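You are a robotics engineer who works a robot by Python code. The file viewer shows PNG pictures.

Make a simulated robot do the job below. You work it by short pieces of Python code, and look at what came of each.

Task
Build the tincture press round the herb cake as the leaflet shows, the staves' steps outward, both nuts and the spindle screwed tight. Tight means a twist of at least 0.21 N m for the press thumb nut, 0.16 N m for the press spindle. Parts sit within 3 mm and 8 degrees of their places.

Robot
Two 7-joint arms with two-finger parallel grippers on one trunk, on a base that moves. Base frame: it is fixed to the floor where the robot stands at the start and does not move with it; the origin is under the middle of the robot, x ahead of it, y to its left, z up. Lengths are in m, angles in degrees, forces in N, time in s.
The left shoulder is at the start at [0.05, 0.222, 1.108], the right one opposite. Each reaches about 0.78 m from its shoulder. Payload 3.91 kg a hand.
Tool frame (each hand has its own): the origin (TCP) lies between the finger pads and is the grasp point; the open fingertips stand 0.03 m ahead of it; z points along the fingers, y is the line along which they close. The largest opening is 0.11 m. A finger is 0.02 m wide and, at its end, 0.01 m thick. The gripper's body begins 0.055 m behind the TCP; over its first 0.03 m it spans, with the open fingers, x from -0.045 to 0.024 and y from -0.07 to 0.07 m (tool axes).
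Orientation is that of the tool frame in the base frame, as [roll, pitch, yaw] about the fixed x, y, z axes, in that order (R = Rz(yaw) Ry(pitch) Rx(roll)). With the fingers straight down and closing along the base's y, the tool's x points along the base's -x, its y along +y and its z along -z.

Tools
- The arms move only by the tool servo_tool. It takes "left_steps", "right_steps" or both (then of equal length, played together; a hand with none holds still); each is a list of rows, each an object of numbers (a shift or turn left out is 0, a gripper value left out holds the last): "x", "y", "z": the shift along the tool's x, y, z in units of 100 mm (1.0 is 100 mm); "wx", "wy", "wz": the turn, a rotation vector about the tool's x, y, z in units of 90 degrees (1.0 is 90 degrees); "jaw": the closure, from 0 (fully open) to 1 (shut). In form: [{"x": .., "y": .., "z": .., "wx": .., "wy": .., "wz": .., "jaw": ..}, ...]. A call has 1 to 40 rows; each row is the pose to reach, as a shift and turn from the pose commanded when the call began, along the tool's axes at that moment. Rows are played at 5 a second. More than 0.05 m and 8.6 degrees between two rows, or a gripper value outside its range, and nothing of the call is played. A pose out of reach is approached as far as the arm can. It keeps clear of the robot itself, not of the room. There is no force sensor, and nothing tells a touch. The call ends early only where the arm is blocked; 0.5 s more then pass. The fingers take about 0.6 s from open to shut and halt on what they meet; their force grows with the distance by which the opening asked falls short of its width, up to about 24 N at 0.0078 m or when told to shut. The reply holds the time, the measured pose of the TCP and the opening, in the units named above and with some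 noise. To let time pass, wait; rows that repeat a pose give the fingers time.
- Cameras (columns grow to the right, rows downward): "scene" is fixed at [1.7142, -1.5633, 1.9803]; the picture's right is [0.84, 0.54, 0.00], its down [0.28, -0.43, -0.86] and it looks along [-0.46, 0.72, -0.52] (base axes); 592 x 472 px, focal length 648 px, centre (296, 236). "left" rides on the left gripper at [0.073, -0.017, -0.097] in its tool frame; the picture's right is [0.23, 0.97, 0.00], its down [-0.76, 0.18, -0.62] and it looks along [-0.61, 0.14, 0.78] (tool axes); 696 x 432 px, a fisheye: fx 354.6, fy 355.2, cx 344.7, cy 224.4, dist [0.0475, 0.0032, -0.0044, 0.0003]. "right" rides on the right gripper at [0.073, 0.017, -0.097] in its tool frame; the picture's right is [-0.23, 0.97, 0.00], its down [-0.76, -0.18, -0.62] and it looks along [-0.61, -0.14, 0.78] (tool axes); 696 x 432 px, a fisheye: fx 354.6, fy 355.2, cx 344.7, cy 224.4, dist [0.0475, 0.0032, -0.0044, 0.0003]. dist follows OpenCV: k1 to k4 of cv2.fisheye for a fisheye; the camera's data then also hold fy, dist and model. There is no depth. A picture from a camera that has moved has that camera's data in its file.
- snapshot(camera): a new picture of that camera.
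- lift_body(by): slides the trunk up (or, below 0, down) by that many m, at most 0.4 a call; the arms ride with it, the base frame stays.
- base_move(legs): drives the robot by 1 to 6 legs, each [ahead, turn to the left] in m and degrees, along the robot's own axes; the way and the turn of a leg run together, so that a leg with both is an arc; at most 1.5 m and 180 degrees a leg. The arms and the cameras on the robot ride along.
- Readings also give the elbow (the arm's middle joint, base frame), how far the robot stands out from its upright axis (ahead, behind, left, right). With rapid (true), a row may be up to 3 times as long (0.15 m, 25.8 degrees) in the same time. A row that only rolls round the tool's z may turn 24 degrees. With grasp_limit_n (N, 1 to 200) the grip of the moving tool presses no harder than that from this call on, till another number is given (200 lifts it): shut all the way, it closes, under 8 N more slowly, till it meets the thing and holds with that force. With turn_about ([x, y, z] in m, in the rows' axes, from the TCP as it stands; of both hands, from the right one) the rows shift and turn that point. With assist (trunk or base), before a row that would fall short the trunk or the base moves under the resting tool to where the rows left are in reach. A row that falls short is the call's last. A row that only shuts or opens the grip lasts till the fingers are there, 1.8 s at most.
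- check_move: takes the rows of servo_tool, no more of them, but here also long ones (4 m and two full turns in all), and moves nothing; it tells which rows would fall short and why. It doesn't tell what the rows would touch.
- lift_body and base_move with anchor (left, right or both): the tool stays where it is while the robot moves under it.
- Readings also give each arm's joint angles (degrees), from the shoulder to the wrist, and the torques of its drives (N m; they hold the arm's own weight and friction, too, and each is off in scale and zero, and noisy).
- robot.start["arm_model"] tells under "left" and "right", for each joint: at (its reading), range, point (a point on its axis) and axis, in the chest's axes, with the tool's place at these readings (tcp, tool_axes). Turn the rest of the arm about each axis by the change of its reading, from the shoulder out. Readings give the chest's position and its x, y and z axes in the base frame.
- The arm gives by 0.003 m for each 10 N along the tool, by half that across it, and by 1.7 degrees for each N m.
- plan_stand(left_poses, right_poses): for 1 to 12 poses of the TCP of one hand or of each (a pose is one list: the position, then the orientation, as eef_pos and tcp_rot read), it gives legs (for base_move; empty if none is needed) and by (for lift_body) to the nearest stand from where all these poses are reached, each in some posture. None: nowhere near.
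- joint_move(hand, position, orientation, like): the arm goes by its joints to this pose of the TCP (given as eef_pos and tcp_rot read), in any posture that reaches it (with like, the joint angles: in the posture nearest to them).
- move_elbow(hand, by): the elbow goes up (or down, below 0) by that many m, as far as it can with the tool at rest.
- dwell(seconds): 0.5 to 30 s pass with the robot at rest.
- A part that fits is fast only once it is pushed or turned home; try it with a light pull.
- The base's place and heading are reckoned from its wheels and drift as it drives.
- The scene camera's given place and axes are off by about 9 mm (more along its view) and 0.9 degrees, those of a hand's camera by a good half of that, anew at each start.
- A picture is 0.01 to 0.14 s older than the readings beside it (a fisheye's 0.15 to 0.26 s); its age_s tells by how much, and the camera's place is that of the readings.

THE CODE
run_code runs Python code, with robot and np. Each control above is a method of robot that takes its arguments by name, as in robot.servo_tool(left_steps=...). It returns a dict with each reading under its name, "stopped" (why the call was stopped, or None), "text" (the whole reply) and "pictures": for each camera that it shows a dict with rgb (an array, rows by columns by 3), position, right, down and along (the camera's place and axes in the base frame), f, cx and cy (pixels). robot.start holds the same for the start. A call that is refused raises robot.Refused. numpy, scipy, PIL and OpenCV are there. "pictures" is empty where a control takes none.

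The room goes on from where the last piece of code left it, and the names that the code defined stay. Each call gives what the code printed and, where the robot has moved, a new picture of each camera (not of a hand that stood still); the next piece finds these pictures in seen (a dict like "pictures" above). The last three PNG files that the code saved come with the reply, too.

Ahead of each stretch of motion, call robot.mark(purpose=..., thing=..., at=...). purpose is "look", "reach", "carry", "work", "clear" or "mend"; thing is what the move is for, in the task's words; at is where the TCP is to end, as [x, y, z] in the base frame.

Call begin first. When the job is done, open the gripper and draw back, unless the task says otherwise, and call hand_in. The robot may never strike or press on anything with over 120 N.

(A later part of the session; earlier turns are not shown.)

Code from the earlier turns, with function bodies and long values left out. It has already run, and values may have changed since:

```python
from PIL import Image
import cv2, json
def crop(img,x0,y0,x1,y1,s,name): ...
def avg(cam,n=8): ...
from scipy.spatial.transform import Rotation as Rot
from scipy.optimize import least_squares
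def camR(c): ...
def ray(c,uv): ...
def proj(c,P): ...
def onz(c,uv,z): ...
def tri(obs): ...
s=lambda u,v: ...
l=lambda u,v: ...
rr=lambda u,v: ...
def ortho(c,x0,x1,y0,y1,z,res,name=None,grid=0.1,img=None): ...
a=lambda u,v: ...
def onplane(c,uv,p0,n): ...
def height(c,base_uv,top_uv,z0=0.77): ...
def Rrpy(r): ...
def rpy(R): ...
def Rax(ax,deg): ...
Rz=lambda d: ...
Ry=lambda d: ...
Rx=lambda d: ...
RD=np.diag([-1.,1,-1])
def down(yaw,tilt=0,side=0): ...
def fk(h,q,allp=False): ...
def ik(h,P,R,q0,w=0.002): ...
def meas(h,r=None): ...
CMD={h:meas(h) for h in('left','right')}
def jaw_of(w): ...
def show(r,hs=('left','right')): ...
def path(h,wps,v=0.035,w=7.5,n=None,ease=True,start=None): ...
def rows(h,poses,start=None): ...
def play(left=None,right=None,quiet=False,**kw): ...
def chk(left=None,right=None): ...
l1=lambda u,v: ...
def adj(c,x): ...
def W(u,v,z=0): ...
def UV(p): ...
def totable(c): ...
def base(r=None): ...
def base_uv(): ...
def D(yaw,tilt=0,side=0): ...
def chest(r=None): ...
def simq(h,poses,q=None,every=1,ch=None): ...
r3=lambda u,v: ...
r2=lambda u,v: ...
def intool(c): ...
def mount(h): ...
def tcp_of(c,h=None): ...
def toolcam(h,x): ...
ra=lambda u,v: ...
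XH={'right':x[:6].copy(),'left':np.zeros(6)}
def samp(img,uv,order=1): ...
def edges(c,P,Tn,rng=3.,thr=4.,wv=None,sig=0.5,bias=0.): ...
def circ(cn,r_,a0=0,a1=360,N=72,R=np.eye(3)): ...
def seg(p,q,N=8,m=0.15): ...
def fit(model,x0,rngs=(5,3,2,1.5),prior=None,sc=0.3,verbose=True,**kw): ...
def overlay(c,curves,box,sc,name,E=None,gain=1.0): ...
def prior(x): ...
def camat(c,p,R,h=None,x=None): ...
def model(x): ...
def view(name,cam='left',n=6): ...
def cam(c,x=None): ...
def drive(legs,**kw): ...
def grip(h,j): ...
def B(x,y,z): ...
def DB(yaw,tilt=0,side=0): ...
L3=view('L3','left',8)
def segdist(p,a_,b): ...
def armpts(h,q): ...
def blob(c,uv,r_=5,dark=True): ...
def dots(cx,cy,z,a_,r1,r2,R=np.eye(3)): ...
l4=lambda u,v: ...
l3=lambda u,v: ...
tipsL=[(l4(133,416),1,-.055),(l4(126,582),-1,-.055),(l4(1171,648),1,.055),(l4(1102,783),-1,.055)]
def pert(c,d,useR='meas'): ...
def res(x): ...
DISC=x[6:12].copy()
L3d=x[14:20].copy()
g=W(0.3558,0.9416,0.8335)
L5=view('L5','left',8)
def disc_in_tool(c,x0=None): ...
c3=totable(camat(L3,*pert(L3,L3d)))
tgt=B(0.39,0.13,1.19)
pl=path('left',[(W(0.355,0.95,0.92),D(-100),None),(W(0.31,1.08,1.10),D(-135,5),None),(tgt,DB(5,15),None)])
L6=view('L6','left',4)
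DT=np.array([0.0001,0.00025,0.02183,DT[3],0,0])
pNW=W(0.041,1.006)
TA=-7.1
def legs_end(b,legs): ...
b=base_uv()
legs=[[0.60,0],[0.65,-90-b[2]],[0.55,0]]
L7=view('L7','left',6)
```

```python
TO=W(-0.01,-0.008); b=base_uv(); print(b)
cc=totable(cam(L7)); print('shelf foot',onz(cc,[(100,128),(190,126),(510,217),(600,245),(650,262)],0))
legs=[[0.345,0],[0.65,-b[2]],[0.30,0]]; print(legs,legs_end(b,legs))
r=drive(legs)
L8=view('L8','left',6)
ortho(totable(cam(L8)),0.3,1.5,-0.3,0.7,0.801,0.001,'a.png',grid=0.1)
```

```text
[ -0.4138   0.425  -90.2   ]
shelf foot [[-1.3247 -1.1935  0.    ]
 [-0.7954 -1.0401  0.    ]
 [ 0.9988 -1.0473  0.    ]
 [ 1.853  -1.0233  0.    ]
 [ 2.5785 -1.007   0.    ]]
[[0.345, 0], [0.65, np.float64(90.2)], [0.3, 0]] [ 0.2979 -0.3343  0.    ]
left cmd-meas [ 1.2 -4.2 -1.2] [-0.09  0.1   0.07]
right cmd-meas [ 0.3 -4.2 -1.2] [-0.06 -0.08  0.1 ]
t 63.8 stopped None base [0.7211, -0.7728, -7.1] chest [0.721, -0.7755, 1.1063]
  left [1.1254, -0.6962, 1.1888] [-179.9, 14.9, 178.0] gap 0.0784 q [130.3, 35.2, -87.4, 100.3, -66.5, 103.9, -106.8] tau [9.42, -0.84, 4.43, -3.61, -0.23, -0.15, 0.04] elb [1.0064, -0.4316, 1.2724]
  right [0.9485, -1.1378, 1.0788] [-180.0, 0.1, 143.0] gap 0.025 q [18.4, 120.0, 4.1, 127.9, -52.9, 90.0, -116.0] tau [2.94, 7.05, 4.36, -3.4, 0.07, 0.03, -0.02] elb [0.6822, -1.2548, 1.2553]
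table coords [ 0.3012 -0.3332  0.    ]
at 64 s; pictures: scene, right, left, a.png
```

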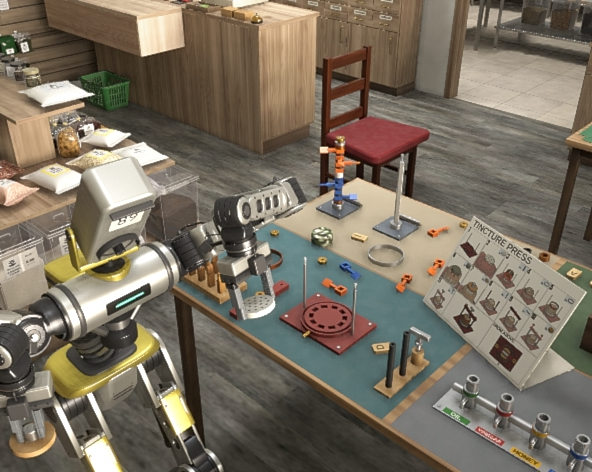

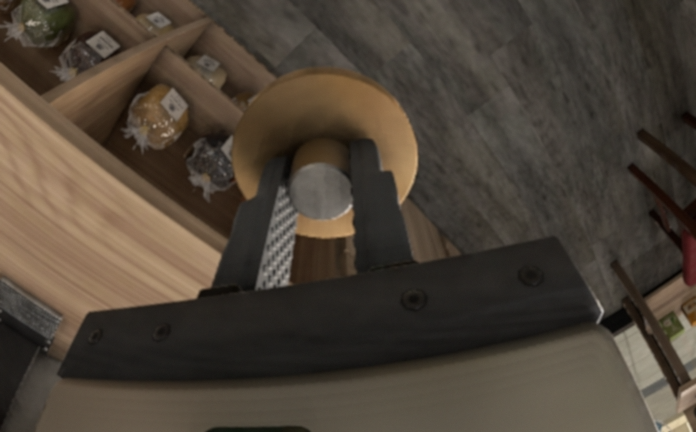

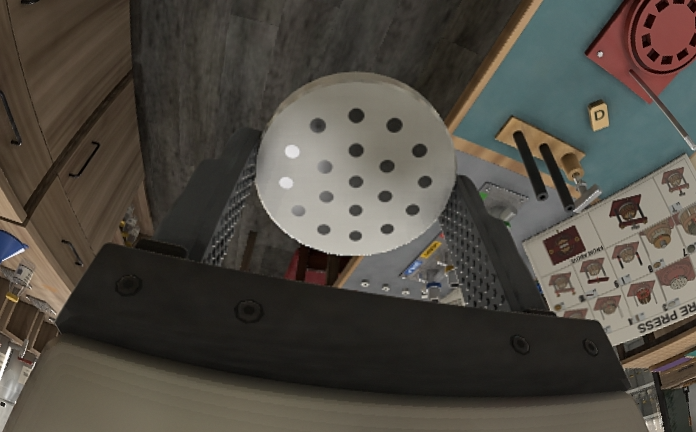

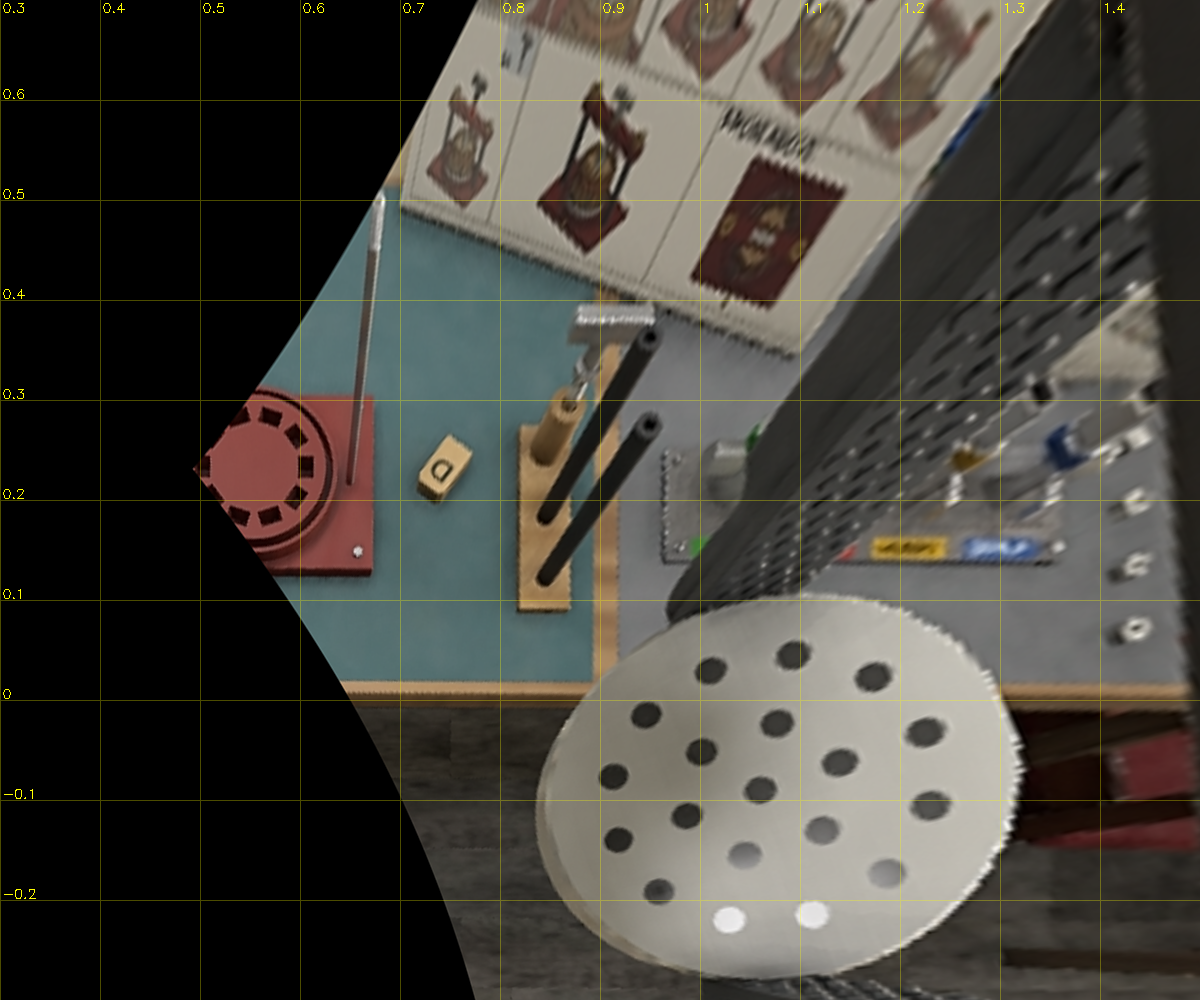

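```python
TO=W(0,0.007); b=base_uv(); print(b)
legs=[[0.085,0],[0.135,82]]; print(legs_end(b,legs))
def leaflet(c,name,BL,BR,TL,Wd=1500,Ht=1100):
    s_,t_=np.meshgrid(np.linspace(-.02,1.02,Wd),np.linspace(1.02,-.02,Ht)); P=BL+s_[...,None]*(BR-BL)+t_[...,None]*(TL-BL)
    uv=proj(c,P.reshape(-1,3)).astype(np.float32)-.5
    Image.fromarray(cv2.remap(c['rgb'],uv[:,0].reshape(Ht,Wd),uv[:,1].reshape(Ht,Wd),cv2.INTER_LANCZOS4)).save(name)
LF=lambda:(W(0.6935,0.4829,0.805),W(1.0939,0.3296,0.805),W(0.7495,0.6195,1.07))
r=drive(legs)
L9=view('L9','left',8); R7=view('R7','right',8)
leaflet(cam(L8),'b.png',*LF())
ortho(totable(cam(L9)),0.0,1.0,-0.1,0.8,0.801,0.0008,'a.png',grid=0.1)
```

```text
[ 0.3012 -0.3402  0.    ]
[ 0.4796 -0.259  82.    ]
left cmd-meas [-1.4  0.1 -2.6] [-0.1   0.02  0.4 ]
right cmd-meas [-0.1  1.1 -2.3] [0.14 0.14 0.3 ]
t 68.4 stopped None base [0.9097, -0.7166, 73.6] chest [0.908, -0.7175, 1.1063]
  left [0.8937, -0.3057, 1.1874] [180.0, 14.9, -101.0] gap 0.0784 q [130.2, 35.1, -87.4, 100.3, -66.6, 103.9, -106.8] tau [9.48, -0.48, 4.5, -3.35, -0.31, -0.18, 0.06] elb [0.6146, -0.3769, 1.2721]
  right [1.3024, -0.5497, 1.0777] [179.8, 0.0, -136.1] gap 0.025 q [18.5, 119.9, 4.0, 128.0, -52.9, 90.1, -115.9] tau [3.71, 6.97, 4.14, -3.06, -0.02, 0.03, -0.02] elb [1.373, -0.8327, 1.2557]
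table coords [ 0.4814 -0.2611 80.7   ]
at 68 s; pictures: scene, right, left, b.png, a.png
```

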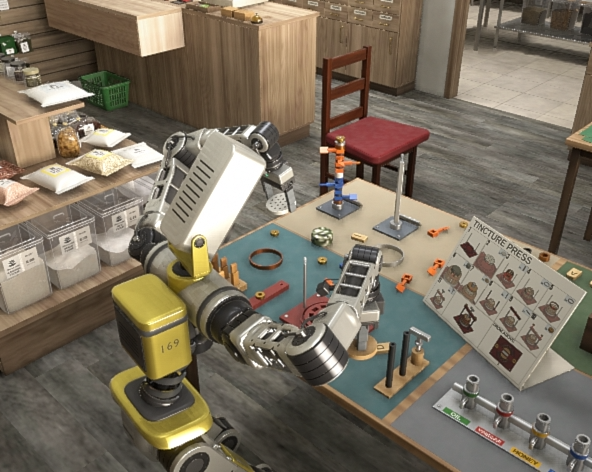

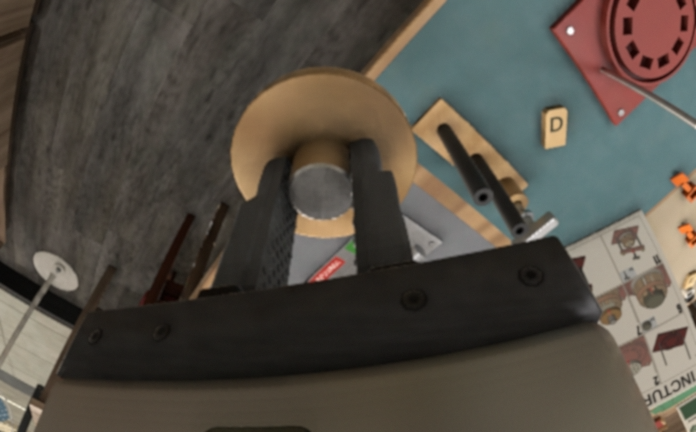

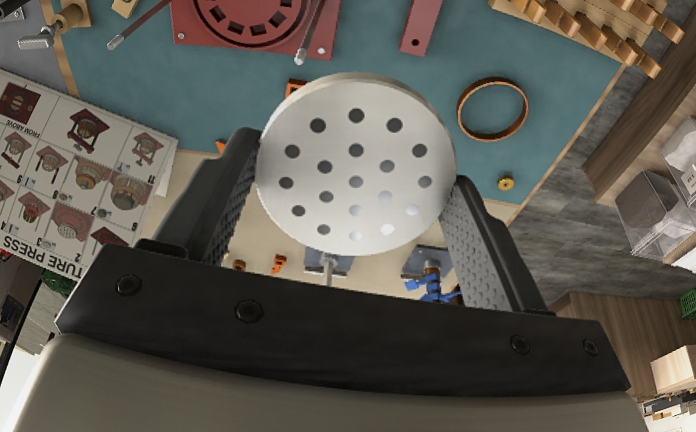

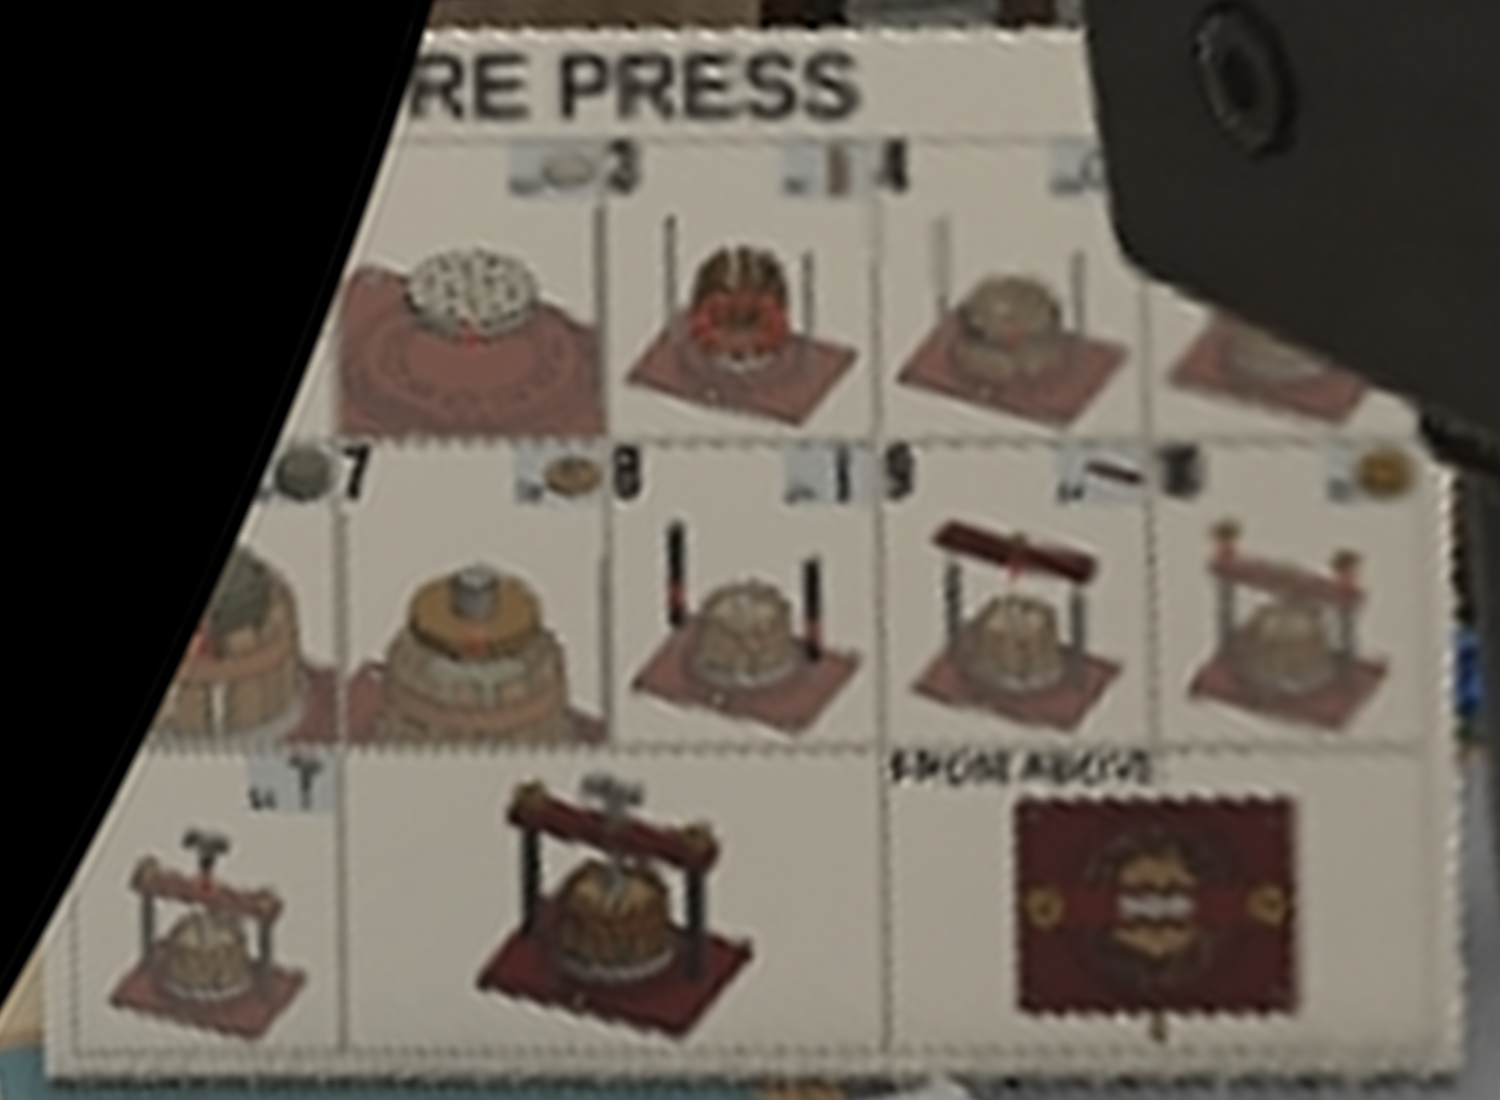

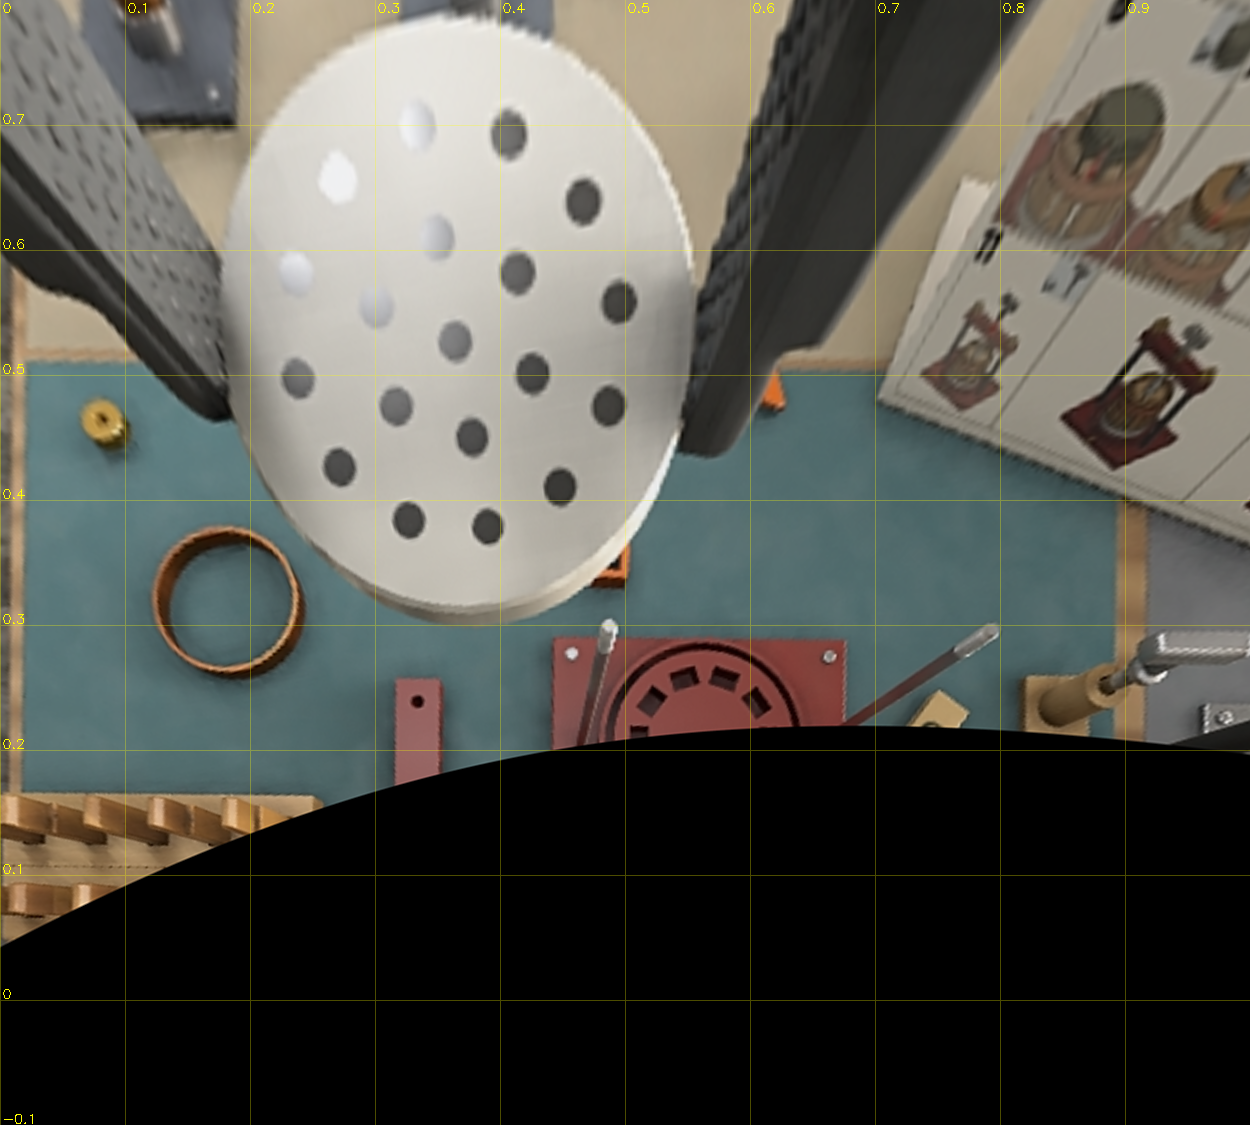

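```python
robot.mark(purpose='carry',thing='press sieve disc',at=[float(v) for v in W(0.557,0.197,0.862)])
pl=path('left',[(W(0.55,0.215,1.055),D(88),None)])
simq('left',pl,every=4)
r=play(left=pl)
L10=view('L10','left',8)
crop(L10['rgb'],130,0,560,270,3.5,'a.png')
```

```text
0 [ 129.   33.  -88.   98.  -67.  103. -107.] err 0.0 0.0 elbow uv [0.16 0.05 1.27]
4 [ 117.   18.  -93.   83.  -69.   97. -108.] err 0.0 0.0 elbow uv [0.24 0.09 1.24]
7 [ 111.    9.  -95.   70.  -70.   95. -112.] err 0.0 0.0 elbow uv [0.29 0.1  1.21]
t 70.6 stopped None base [0.9097, -0.7165, 73.6] chest [0.9078, -0.7173, 1.1065]
  left [1.035, -0.2527, 1.0529] [-179.8, 0.0, -98.6] gap 0.0784 q [110.9, 9.3, -95.4, 71.0, -69.8, 94.8, -110.9] tau [13.65, 2.14, 5.02, -2.06, 0.01, -0.03, 0.05] elb [0.7594, -0.3327, 1.212]
  err mm left [-1.6 -0.1 -2.1] deg [-0.03 -0.2   0.5 ]
at 71 s; pictures: scene, left, a.png
```

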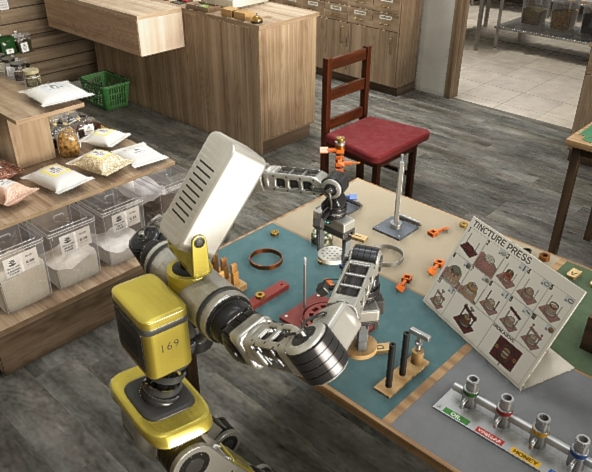

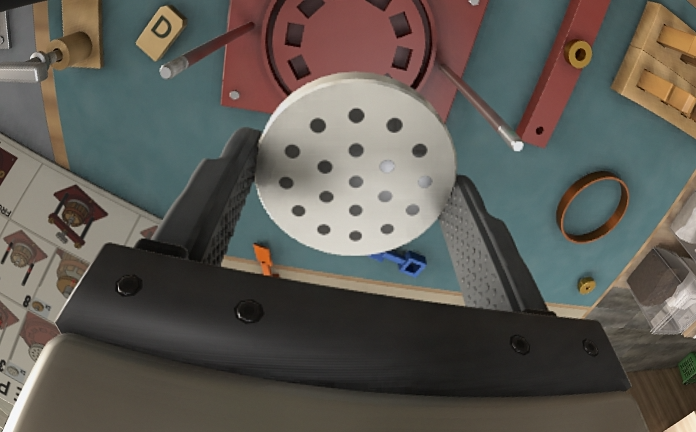

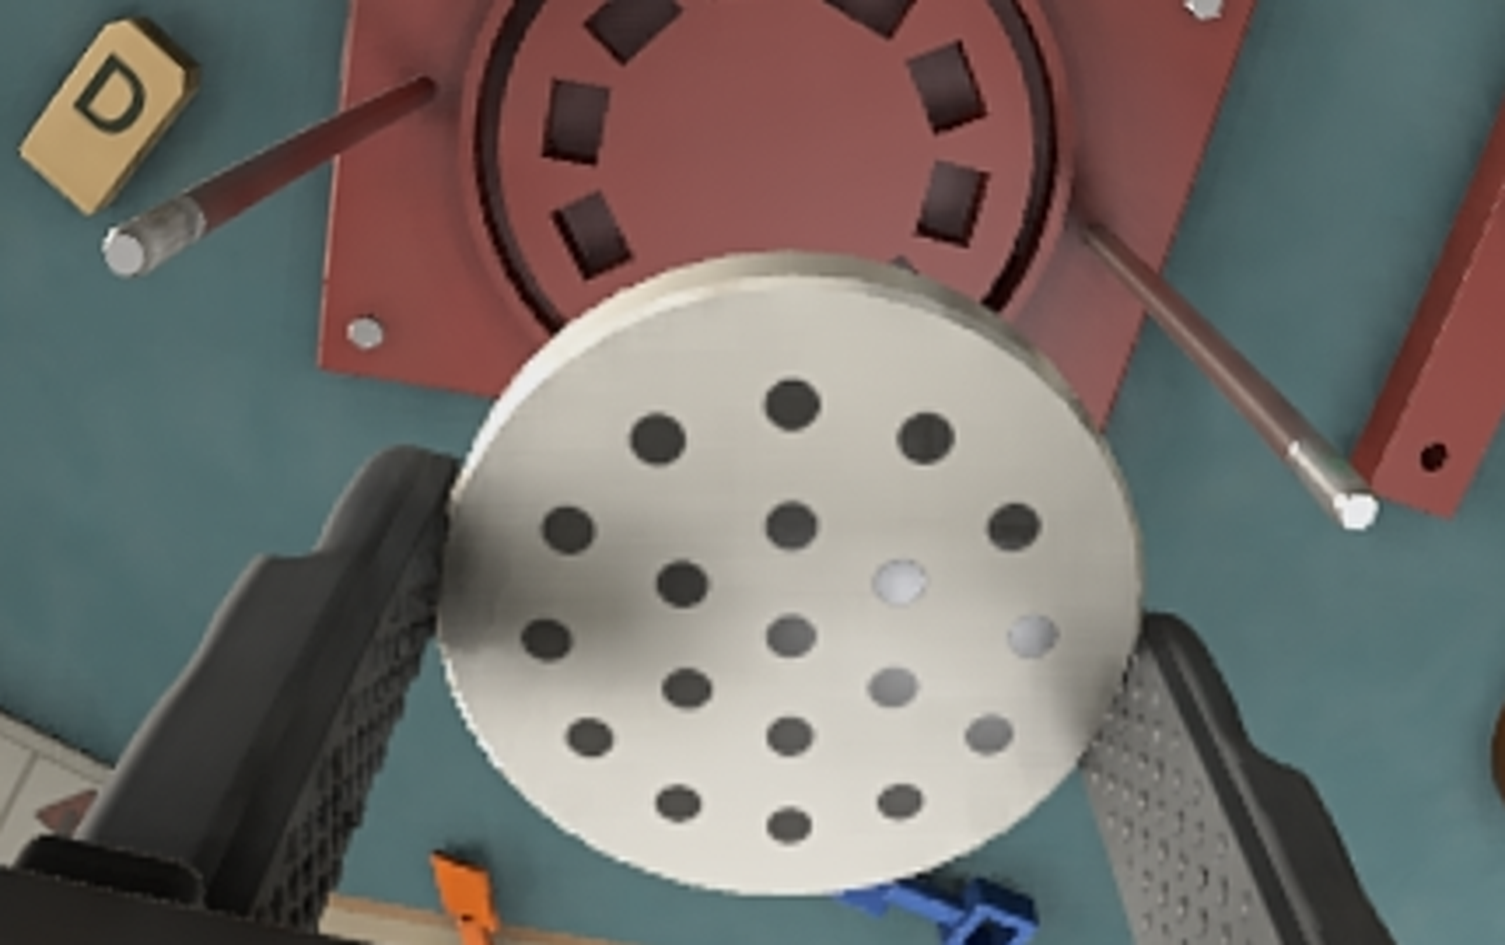

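```python
def pose(c,d=None):
    p,R=c['cmd']; Rm=c['tcp'][1]
    if d is None: d=c.get('d',np.zeros(6))
    return p+d[:3],Rot.from_rotvec(d[3:6]).as_matrix()@Rm
def cam(c,d=None,x=None): return camat(c,*pose(c,d),x=x)
l10=lambda u,v:(130+u/3.5,v/3.5)
crop(L9['rgb'],90,0,460,110,4,'b.png')
c9,c10=cam(L9),cam(L10)
print('rodR top',tri([(c9,(112,44)),(c10,l10(124,254))]), 'rodL top',tri([(c9,(300,59)),(c10,l10(1356,511))]))
print('screw',tri([(c9,(180.5,36.5)),(c10,l10(365,332))]),'beam hole',tri([(c9,(415.5,42.5)),(c10,l10(1434,457))]))
ortho(totable(c10),0.43,0.68,0.1,0.3,0.825,0.0002,'a.png',grid=0.02)
```

```text
rodR top (array([ 1.1378, -0.2779,  0.9749]), [array([-0., -0.]), array([0. , 0.1])]) rodL top (array([ 0.9482, -0.2581,  0.9866]), [array([0.1, 1. ]), array([ 0. , -1.7])])
screw (array([ 1.1466, -0.2136,  0.8198]), [array([-0.2, -0.4]), array([0.2, 0.6])]) beam hole (array([ 0.8269, -0.2112,  0.8192]), [array([-0. , -0.1]), array([0. , 0.1])])
at 71 s; pictures: b.png, a.png
```

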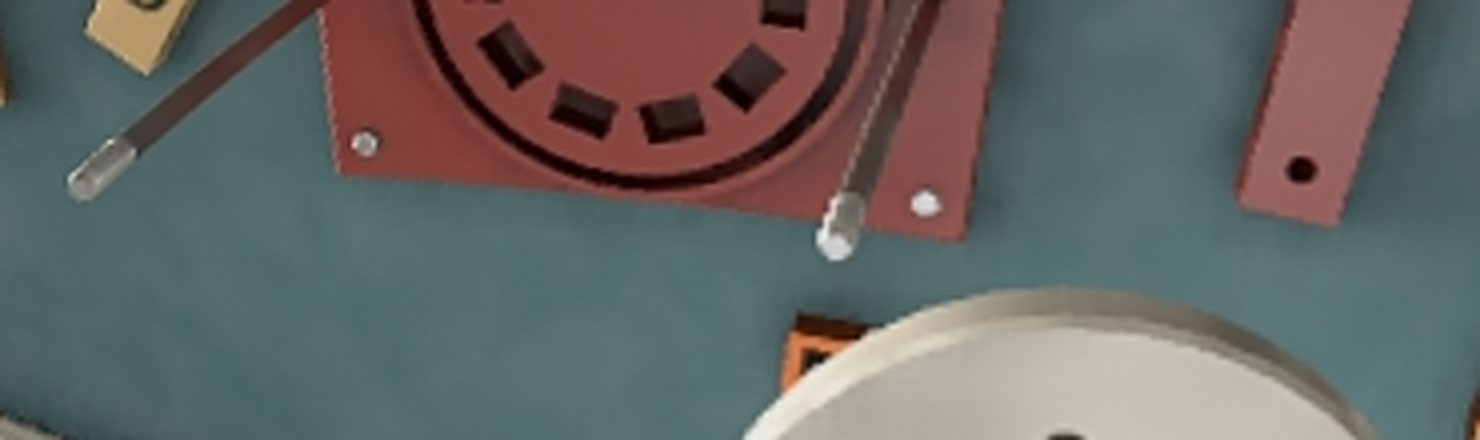

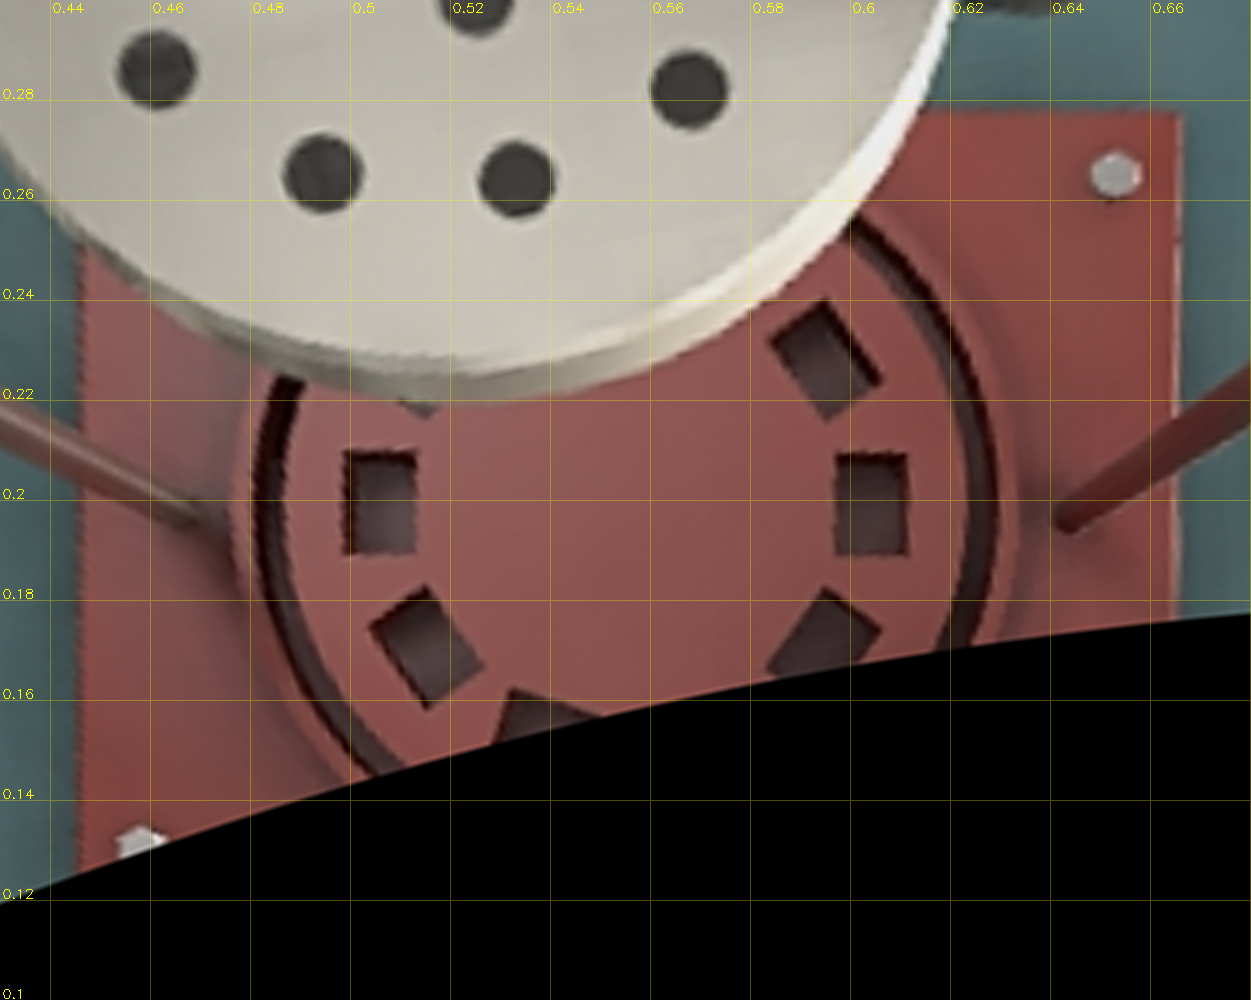

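```python
def hullmask(m,ct,P,dil=4):
    uv=proj(ct,P); t=np.zeros_like(m); cv2.fillConvexPoly(t,cv2.convexHull(np.round(uv).astype(np.int32)),1)
    m|=cv2.dilate(t,np.ones((2*dil+1,2*dil+1),np.uint8))
def boxp(x0,x1,y0,y1,z0,z1,n=3): return np.array([[x,y,z] for x in np.linspace(x0,x1,n) for y in np.linspace(y0,y1,n) for z in np.linspace(z0,z1,n)])
def mkmask(c,held=(),dil=3):
    h=c['cam']; ct=toolcam(h,XH[h]); m=np.zeros((432,696),np.uint8); g=c['r'][h+'_finger_gap']/2
    poly=[(0,432),(40,300),(70,220),(110,236),(350,285),(610,312),(696,432)] if h=='left' else [(0,432),(50,375),(84,305),(330,275),(556,229),(606,235),(606,320),(696,420),(696,432)]
    cv2.fillPoly(m,[np.array(poly,np.int32)],1)
    for s_ in(-1,1):
        hullmask(m,ct,boxp(-.0105,.0105,s_*g,s_*(g+.011),0.0,.0305),dil); hullmask(m,ct,boxp(-.0105,.0115,s_*g,s_*(g+.016),-.045,.008),dil)
    for P in held: hullmask(m,ct,P,dil)
    c['mask']=m; return m
_edges=edges
def edges(c,P,Tn,rng=3.,**kw):
    e,n,ok=_edges(c,P,Tn,rng,**kw)
    if 'mask' in c:
        uv=np.clip(proj(c,P).astype(int),0,[695,431]); ok&=c['mask'][uv[:,1],uv[:,0]]==0
    return e,n,ok
def cyl(cn,r_,z0,z1): return np.vstack([circ([cn[0],cn[1],z],r_,N=48)[0] for z in(z0,z1)])
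def slotrect(k,g):
    R=Rz(36*k); return np.array([[g[0],-g[2],0],[g[1],-g[2],0],[g[1],g[2],0],[g[0],g[2],0]])@R.T
def press_edges(p,g,slots=range(10),rings=True):
    """p: x,y,z,yaw(deg); g: r_in,r_out,halfw,r_ped,r_rim,dz_rim"""
    Ps=[];Ts=[]
    for k in slots:
        q=slotrect(k,g)
        for i in range(4): a_,b_=seg(q[i],q[(i+1)%4],N=5,m=0.2); Ps.append(a_);Ts.append(b_)
    if rings:
        for r_,z in((g[3],0),(g[4],g[5])): a_,b_=circ([0,0,z],r_,N=90); Ps.append(a_);Ts.append(b_)
    R=Rz(p[3]); return np.vstack(Ps)@R.T+p[:3],np.vstack(Ts)@R.T
heldD=[cyl(DT,0.0405,DT[2],DT[2]+0.008)]
mkmask(L9,heldD); mkmask(L10,heldD); mkmask(R7,[cyl([0,0],.042,.034,.043)])
def dprior(d,sp=.0004,sr=.12): return list(d[:3]/sp)+list(d[3:]/np.radians(sr))
def model(x): return [(cam(c,x[10+6*i:16+6*i]),*press_edges(x[:4],x[4:10])) for i,c in enumerate((L9,L10))]
x=fit(model,np.r_[W(0.555,0.1995,0.825),TA,0.042,0.0563,0.0102,0.068,0.0745,0,np.zeros(12)],rngs=(4,2.5,1.5),prior=lambda x:dprior(x[10:16])+dprior(x[16:22]))
print(UV(x[:3]),x[3]-TA,x[4:10],x[10:]); PR=x[:4].copy(); PG=x[4:10].copy()
m=model(x); overlay(m[1][0],[m[1][1]],(240,0,460,110),6,'a.png'); overlay(m[0][0],[m[0][1]],(170,0,340,70),8,'b.png')
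cr=cam(R7); y=fit(lambda y:[(cr,*press_edges(y,PG))],PR,rngs=(5,3,2)); print('right',UV(y[:3]),y[3]-TA)
```

```text
n 347 med res 0.093 inl 1.0
[[0.555  0.1988 0.8285]] -0.19413101277781486 [ 0.0414  0.0559  0.0102  0.0676  0.0744 -0.0022] [ 0.0001 -0.      0.0001 -0.0009 -0.0011 -0.0009 -0.0001  0.     -0.0001  0.0003  0.0005  0.0006]
n 231 med res 0.364 inl 0.8
right [[0.5558 0.1938 0.8272]] -0.6847159045834816
at 71 s; pictures: a.png, b.png
```

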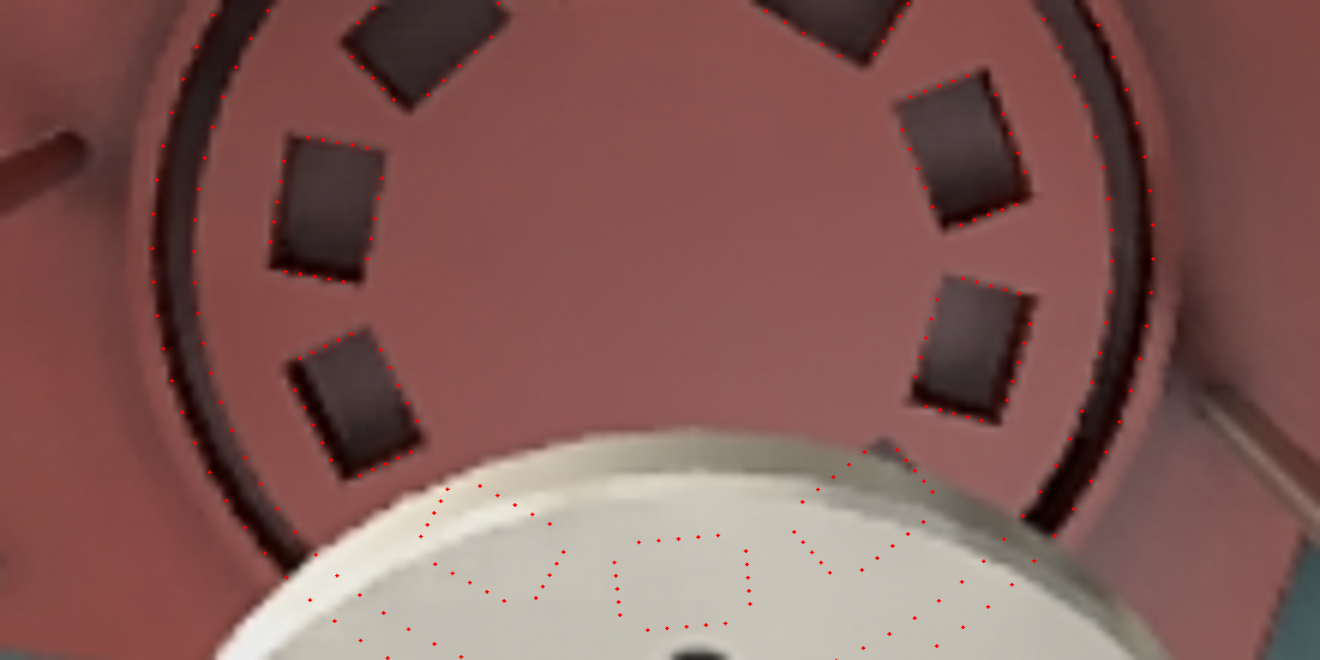

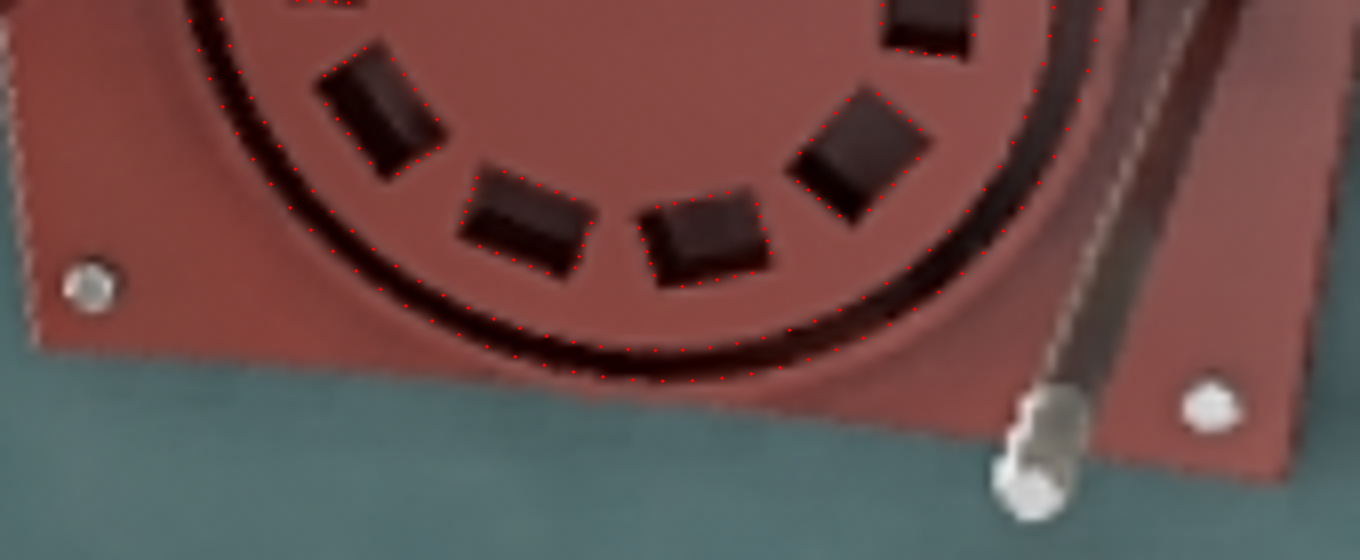

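```python
r=play(left=path('left',[(W(0.555,0.200,1.0),D(89.3),None),(W(0.555,0.1988,0.874),D(89.3),None)],v=0.03))
L11=view('L11','left',8); mkmask(L11,heldD); DT=disc_in_tool(L11,DT)
c=cam(L11); y=fit(lambda y:[(c,*press_edges(y,PG))],PR,rngs=(5,3,1.5)); print(UV(y[:3]),y[3]-TA)
overlay(c,[press_edges(y,PG)[0]],(180,0,540,270),4,'a.png')
```

```text
t 72.7 stopped None base [0.9097, -0.7165, 73.6] chest [0.9079, -0.7173, 1.1058]
  left [1.0372, -0.2694, 0.8716] [-179.8, 0.0, -97.6] gap 0.0784 q [95.4, 10.0, -106.0, 80.5, -82.0, 75.9, -102.7] tau [13.31, 0.86, 5.2, -1.46, -0.06, -0.1, 0.04] elb [0.7585, -0.3146, 1.1296]
  err mm left [-2.3 -0.1 -2.4] deg [-0.03 -0.2   0.2 ]
disc in tool mm [ 0.1851  0.2067 21.7738] tilt [-0.1097  0.1342] rms 1.1
n 192 med res 0.198 inl 0.97
[[0.5561 0.1976 0.8259]] -0.11727549025740736
at 73 s; pictures: scene, left, a.png
```

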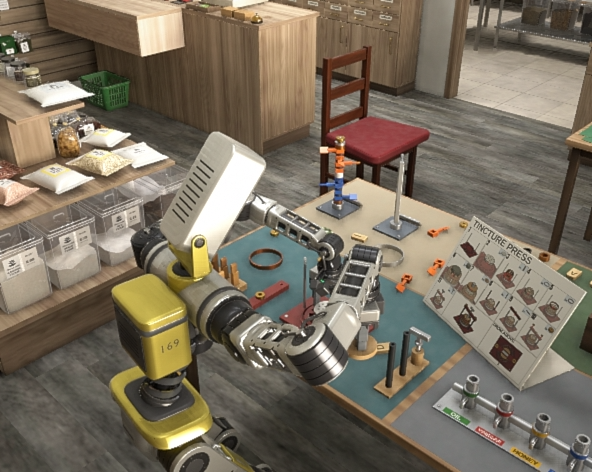

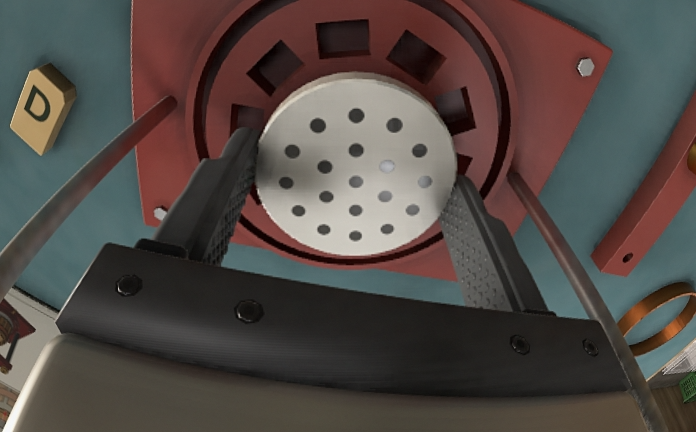

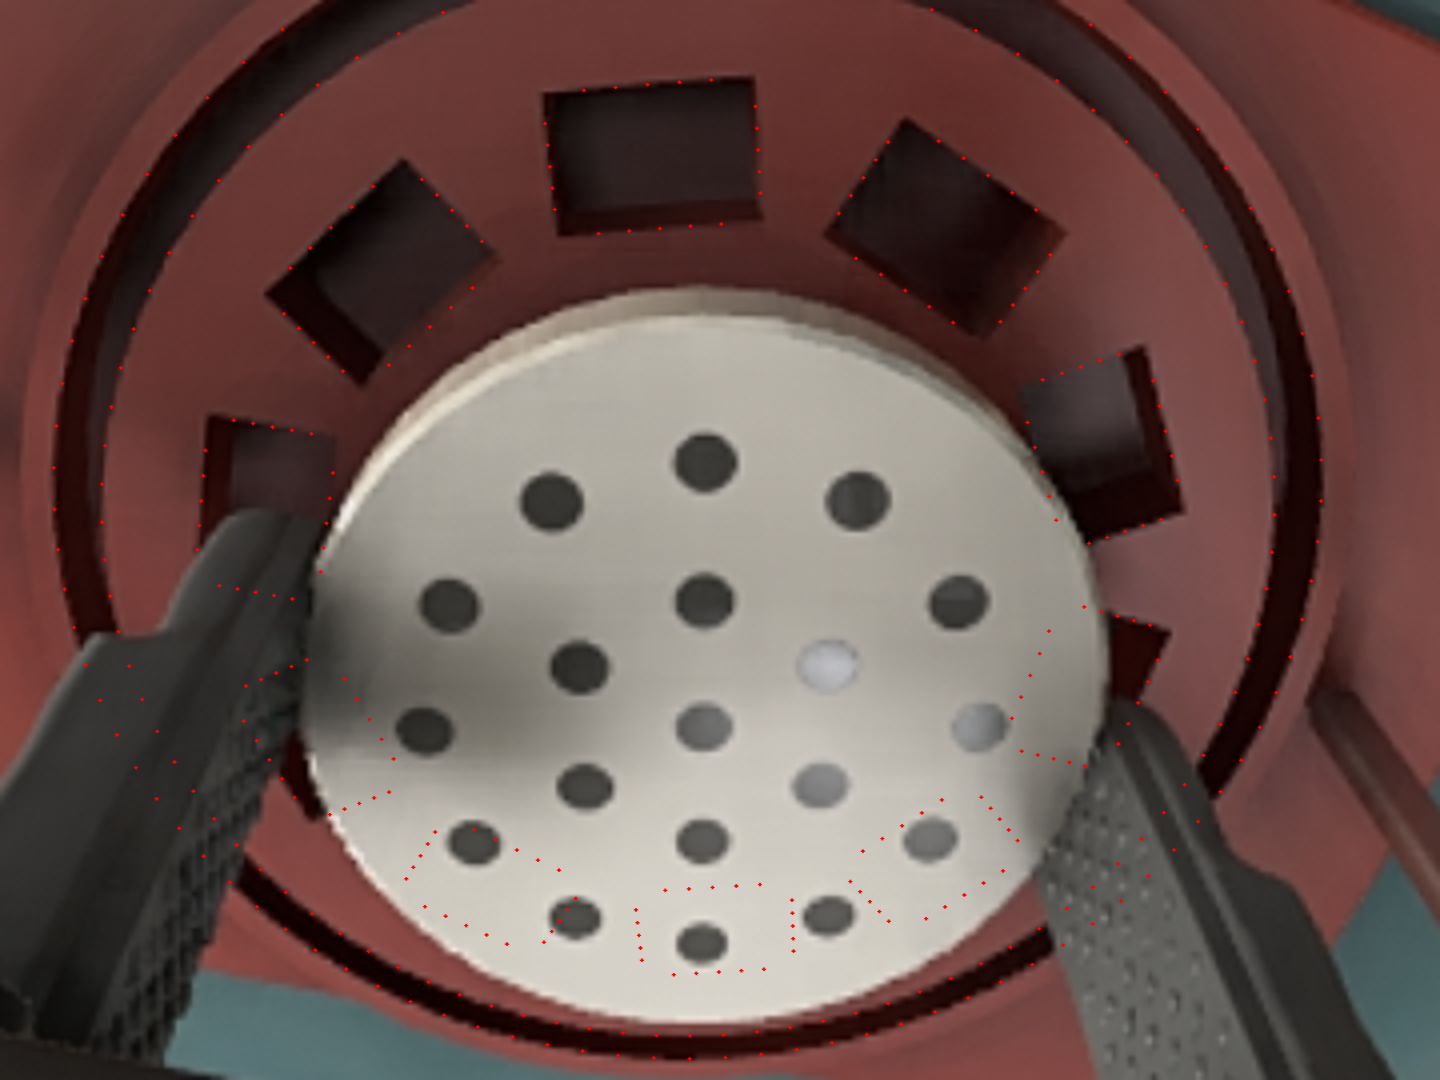

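```python
XL0=XH['left'].copy()
def tipres(xh,sg=.4):
    ct=toolcam('left',xh); o=[]
    for uv,sx,y in tipsL: o+=list((proj(ct,[sx*.0094,y,.03])[0]-uv)/sg)
    return o
VS=(L9,L10,L11)
def model(x): return [(cam(c,x[16+6*i:22+6*i],x[10:16]),*press_edges(x[:4],x[4:10])) for i,c in enumerate(VS)]
def prior(x): return sum([dprior(x[16+6*i:22+6*i]) for i in range(len(VS))],[])+tipres(x[10:16])+list((x[10:13]-XL0[:3])/.001)+list((x[13:16]-XL0[3:])/np.radians(.2))
x=fit(model,np.r_[PR,PG,XL0,np.zeros(18)],rngs=(5,3,1.5),prior=prior)
print(UV(x[:3]),x[3]-TA,x[4:10]); print(x[10:13]*1000,np.degrees(x[13:16]),XL0[:3]*1000,np.degrees(XL0[3:]))
for i in range(3): d=x[16+6*i:22+6*i]; print(d[:3]*1000,np.degrees(d[3:])); VS[i]['d']=d.copy()
print(np.round(tipres(x[10:16]),1))
XH['left']=x[10:16].copy(); PR=x[:4].copy(); PG=x[4:10].copy()
DT=disc_in_tool(L11,DT)
p,R=pose(L11); print('disc top centre',UV(p+R@DT[:3]),'tilt',rpy(R))
# disc rim and thickness in the tool frame
ct=dict(L11); ct.pop('mask'); ct.update({k:toolcam('left',XH['left'])[k] for k in('position','right','down','along')})
y=fit(lambda y:[(ct,*circ([y[0],y[1],DT[2]+.0003],y[2],110,250,N=40)),(ct,*circ([y[0],y[1],y[3]],y[2],-40,40,N=30))],[0,0,.04,.03],rngs=(2.5,1.5)); print(y)
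```

```text
n 559 med res 0.109 inl 0.99
[[0.5557 0.1985 0.8249]] -0.1911048581929382 [ 0.0416  0.0563  0.0103  0.068   0.0749 -0.0022]
[-4.5864  2.2441  2.5868] [ 0.521   0.2886 -0.5867] [-4.7177  1.8208  2.4906] [ 0.3476  0.3189 -0.5864]
[-0.0361 -0.1283  0.0273] [-0.0932 -0.0041 -0.0293]
[ 0.2538 -0.0799 -1.4402] [-0.0075 -0.0407  0.0511]
[-0.1719  0.5219  0.0789] [ 0.021   0.0488 -0.0395]
[ 0.7  0.5 -1.4 -0.2  0.5 -0.2 -0.5  0. ]
disc in tool mm [ 0.1632  0.2697 21.8039] tilt [-0.0465  0.2973] rms 1.1
disc top centre [[0.5546 0.1991 0.8523]] tilt [-179.8512    0.0144  -97.6395]
n 64 med res 0.127 inl 1.0
[0.0006 0.0001 0.0399 0.0321]
at 73 s; pictures: none, as the robot has not moved
```

```python
p,R=pose(L11); cur=p+R@np.array([DT[0],DT[1],0.032]); dlt=PR[:3]-cur; print(dlt)
g=CMD['left'][0]+dlt+[0,0,-0.0003]; Rg=CMD['left'][1]
pl=path('left',[(g+[0,0,0.005],Rg,None),(g,Rg,None)],v=0.006)
r=play(left=pl)
L12=view('L12','left',6); mkmask(L12,heldD); DT=disc_in_tool(L12,DT)
c=cam(L12); y=fit(lambda y:[(c,*press_edges(y,PG))],PR,rngs=(4,2.5,1.5)); p,R=pose(L12); print('press',UV(y[:3]),'disc bottom',UV(p+R@np.array([DT[0],DT[1],0.032])))
```

```text
[ 0.001  -0.0008 -0.0172]
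t 74.1 stopped None base [0.9097, -0.7165, 73.6] chest [0.9077, -0.7177, 1.1059]
  left [1.0395, -0.2698, 0.858] [-180.0, 0.2, -97.6] gap 0.0784 q [93.8, 9.2, -106.8, 79.5, -83.1, 74.7, -102.6] tau [10.86, 0.96, 3.8, -1.05, -0.15, -0.37, 0.08] elb [0.7625, -0.3145, 1.1212]
  err mm left [-1.1  0.3  1.5] deg [ 0.2  -0.03  0.2 ]
disc in tool mm [ 0.1134  0.2629 21.8491] tilt [-0.0689  0.3951] rms 0.74
n 206 med res 0.15 inl 1.0
press [[0.5552 0.1984 0.8227]] disc bottom [[0.5558 0.1982 0.8245]]
at 74 s; pictures: scene, left
```

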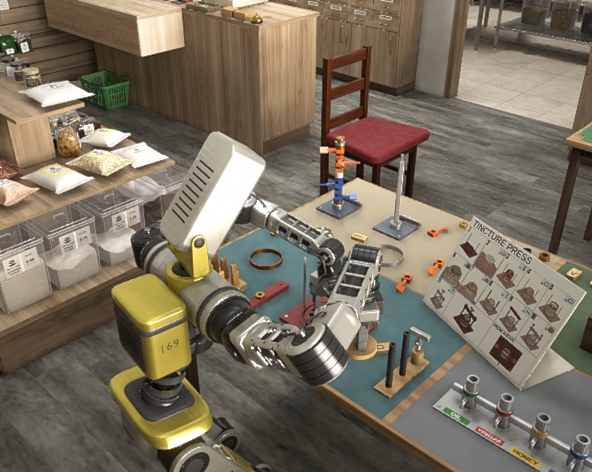

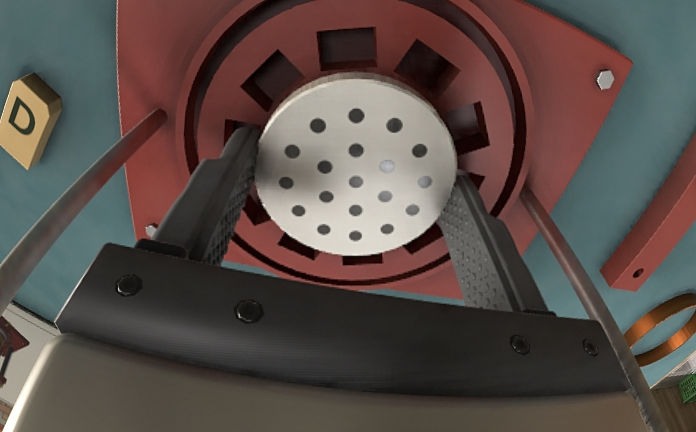

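```python
ct=dict(L12); ct.update({k:toolcam('left',XH['left'])[k] for k in('position','right','down','along')})
def ptool(y,g):
    P,T=press_edges([0,0,0,y[3]],g); R=Rot.from_rotvec([y[4],y[5],0]).as_matrix()@RD; return P@R.T+y[:3],T@R.T
p,R=pose(L12); y0=np.r_[R.T@(PR[:3]-p),PR[3]-(rpy(R)[2]-180),0,0]
y=fit(lambda y:[(ct,*ptool(y,PG))],y0,rngs=(4,2.5,1.5)); print(y[:3]*1000,y[3],np.degrees(y[4:]))
cp=ct['position']
for zb in(0.030,0.031,0.032,0.033,0.034):
    k=(zb-cp[2])/(y[2]-cp[2]); print(zb,k,(cp+k*(y[:3]-cp))*1000,PG[:5]*k)
overlay(ct,[],(200,10,520,300),4.5,'a.png',gain=1.5);
```

```text
n 207 med res 0.133 inl 1.0
[-0.098   0.8841 33.8651] 270.26283432687285 [-0.067   0.0746]
0.03 0.9703233018298731 [ 1.9456  0.247  30.    ] [0.0404 0.0546 0.01   0.066  0.0727]
0.031 0.97800132872835 [ 1.4169  0.4119 31.    ] [0.0407 0.0551 0.0101 0.0665 0.0732]
0.032 0.9856793556268267 [ 0.8882  0.5767 32.    ] [0.041  0.0555 0.0102 0.067  0.0738]
0.033 0.9933573825253035 [ 0.3594  0.7415 33.    ] [0.0414 0.0559 0.0102 0.0675 0.0744]
0.034 1.0010354094237803 [-0.1693  0.9063 34.    ] [0.0417 0.0564 0.0103 0.0681 0.075 ]
at 74 s; pictures: a.png
```

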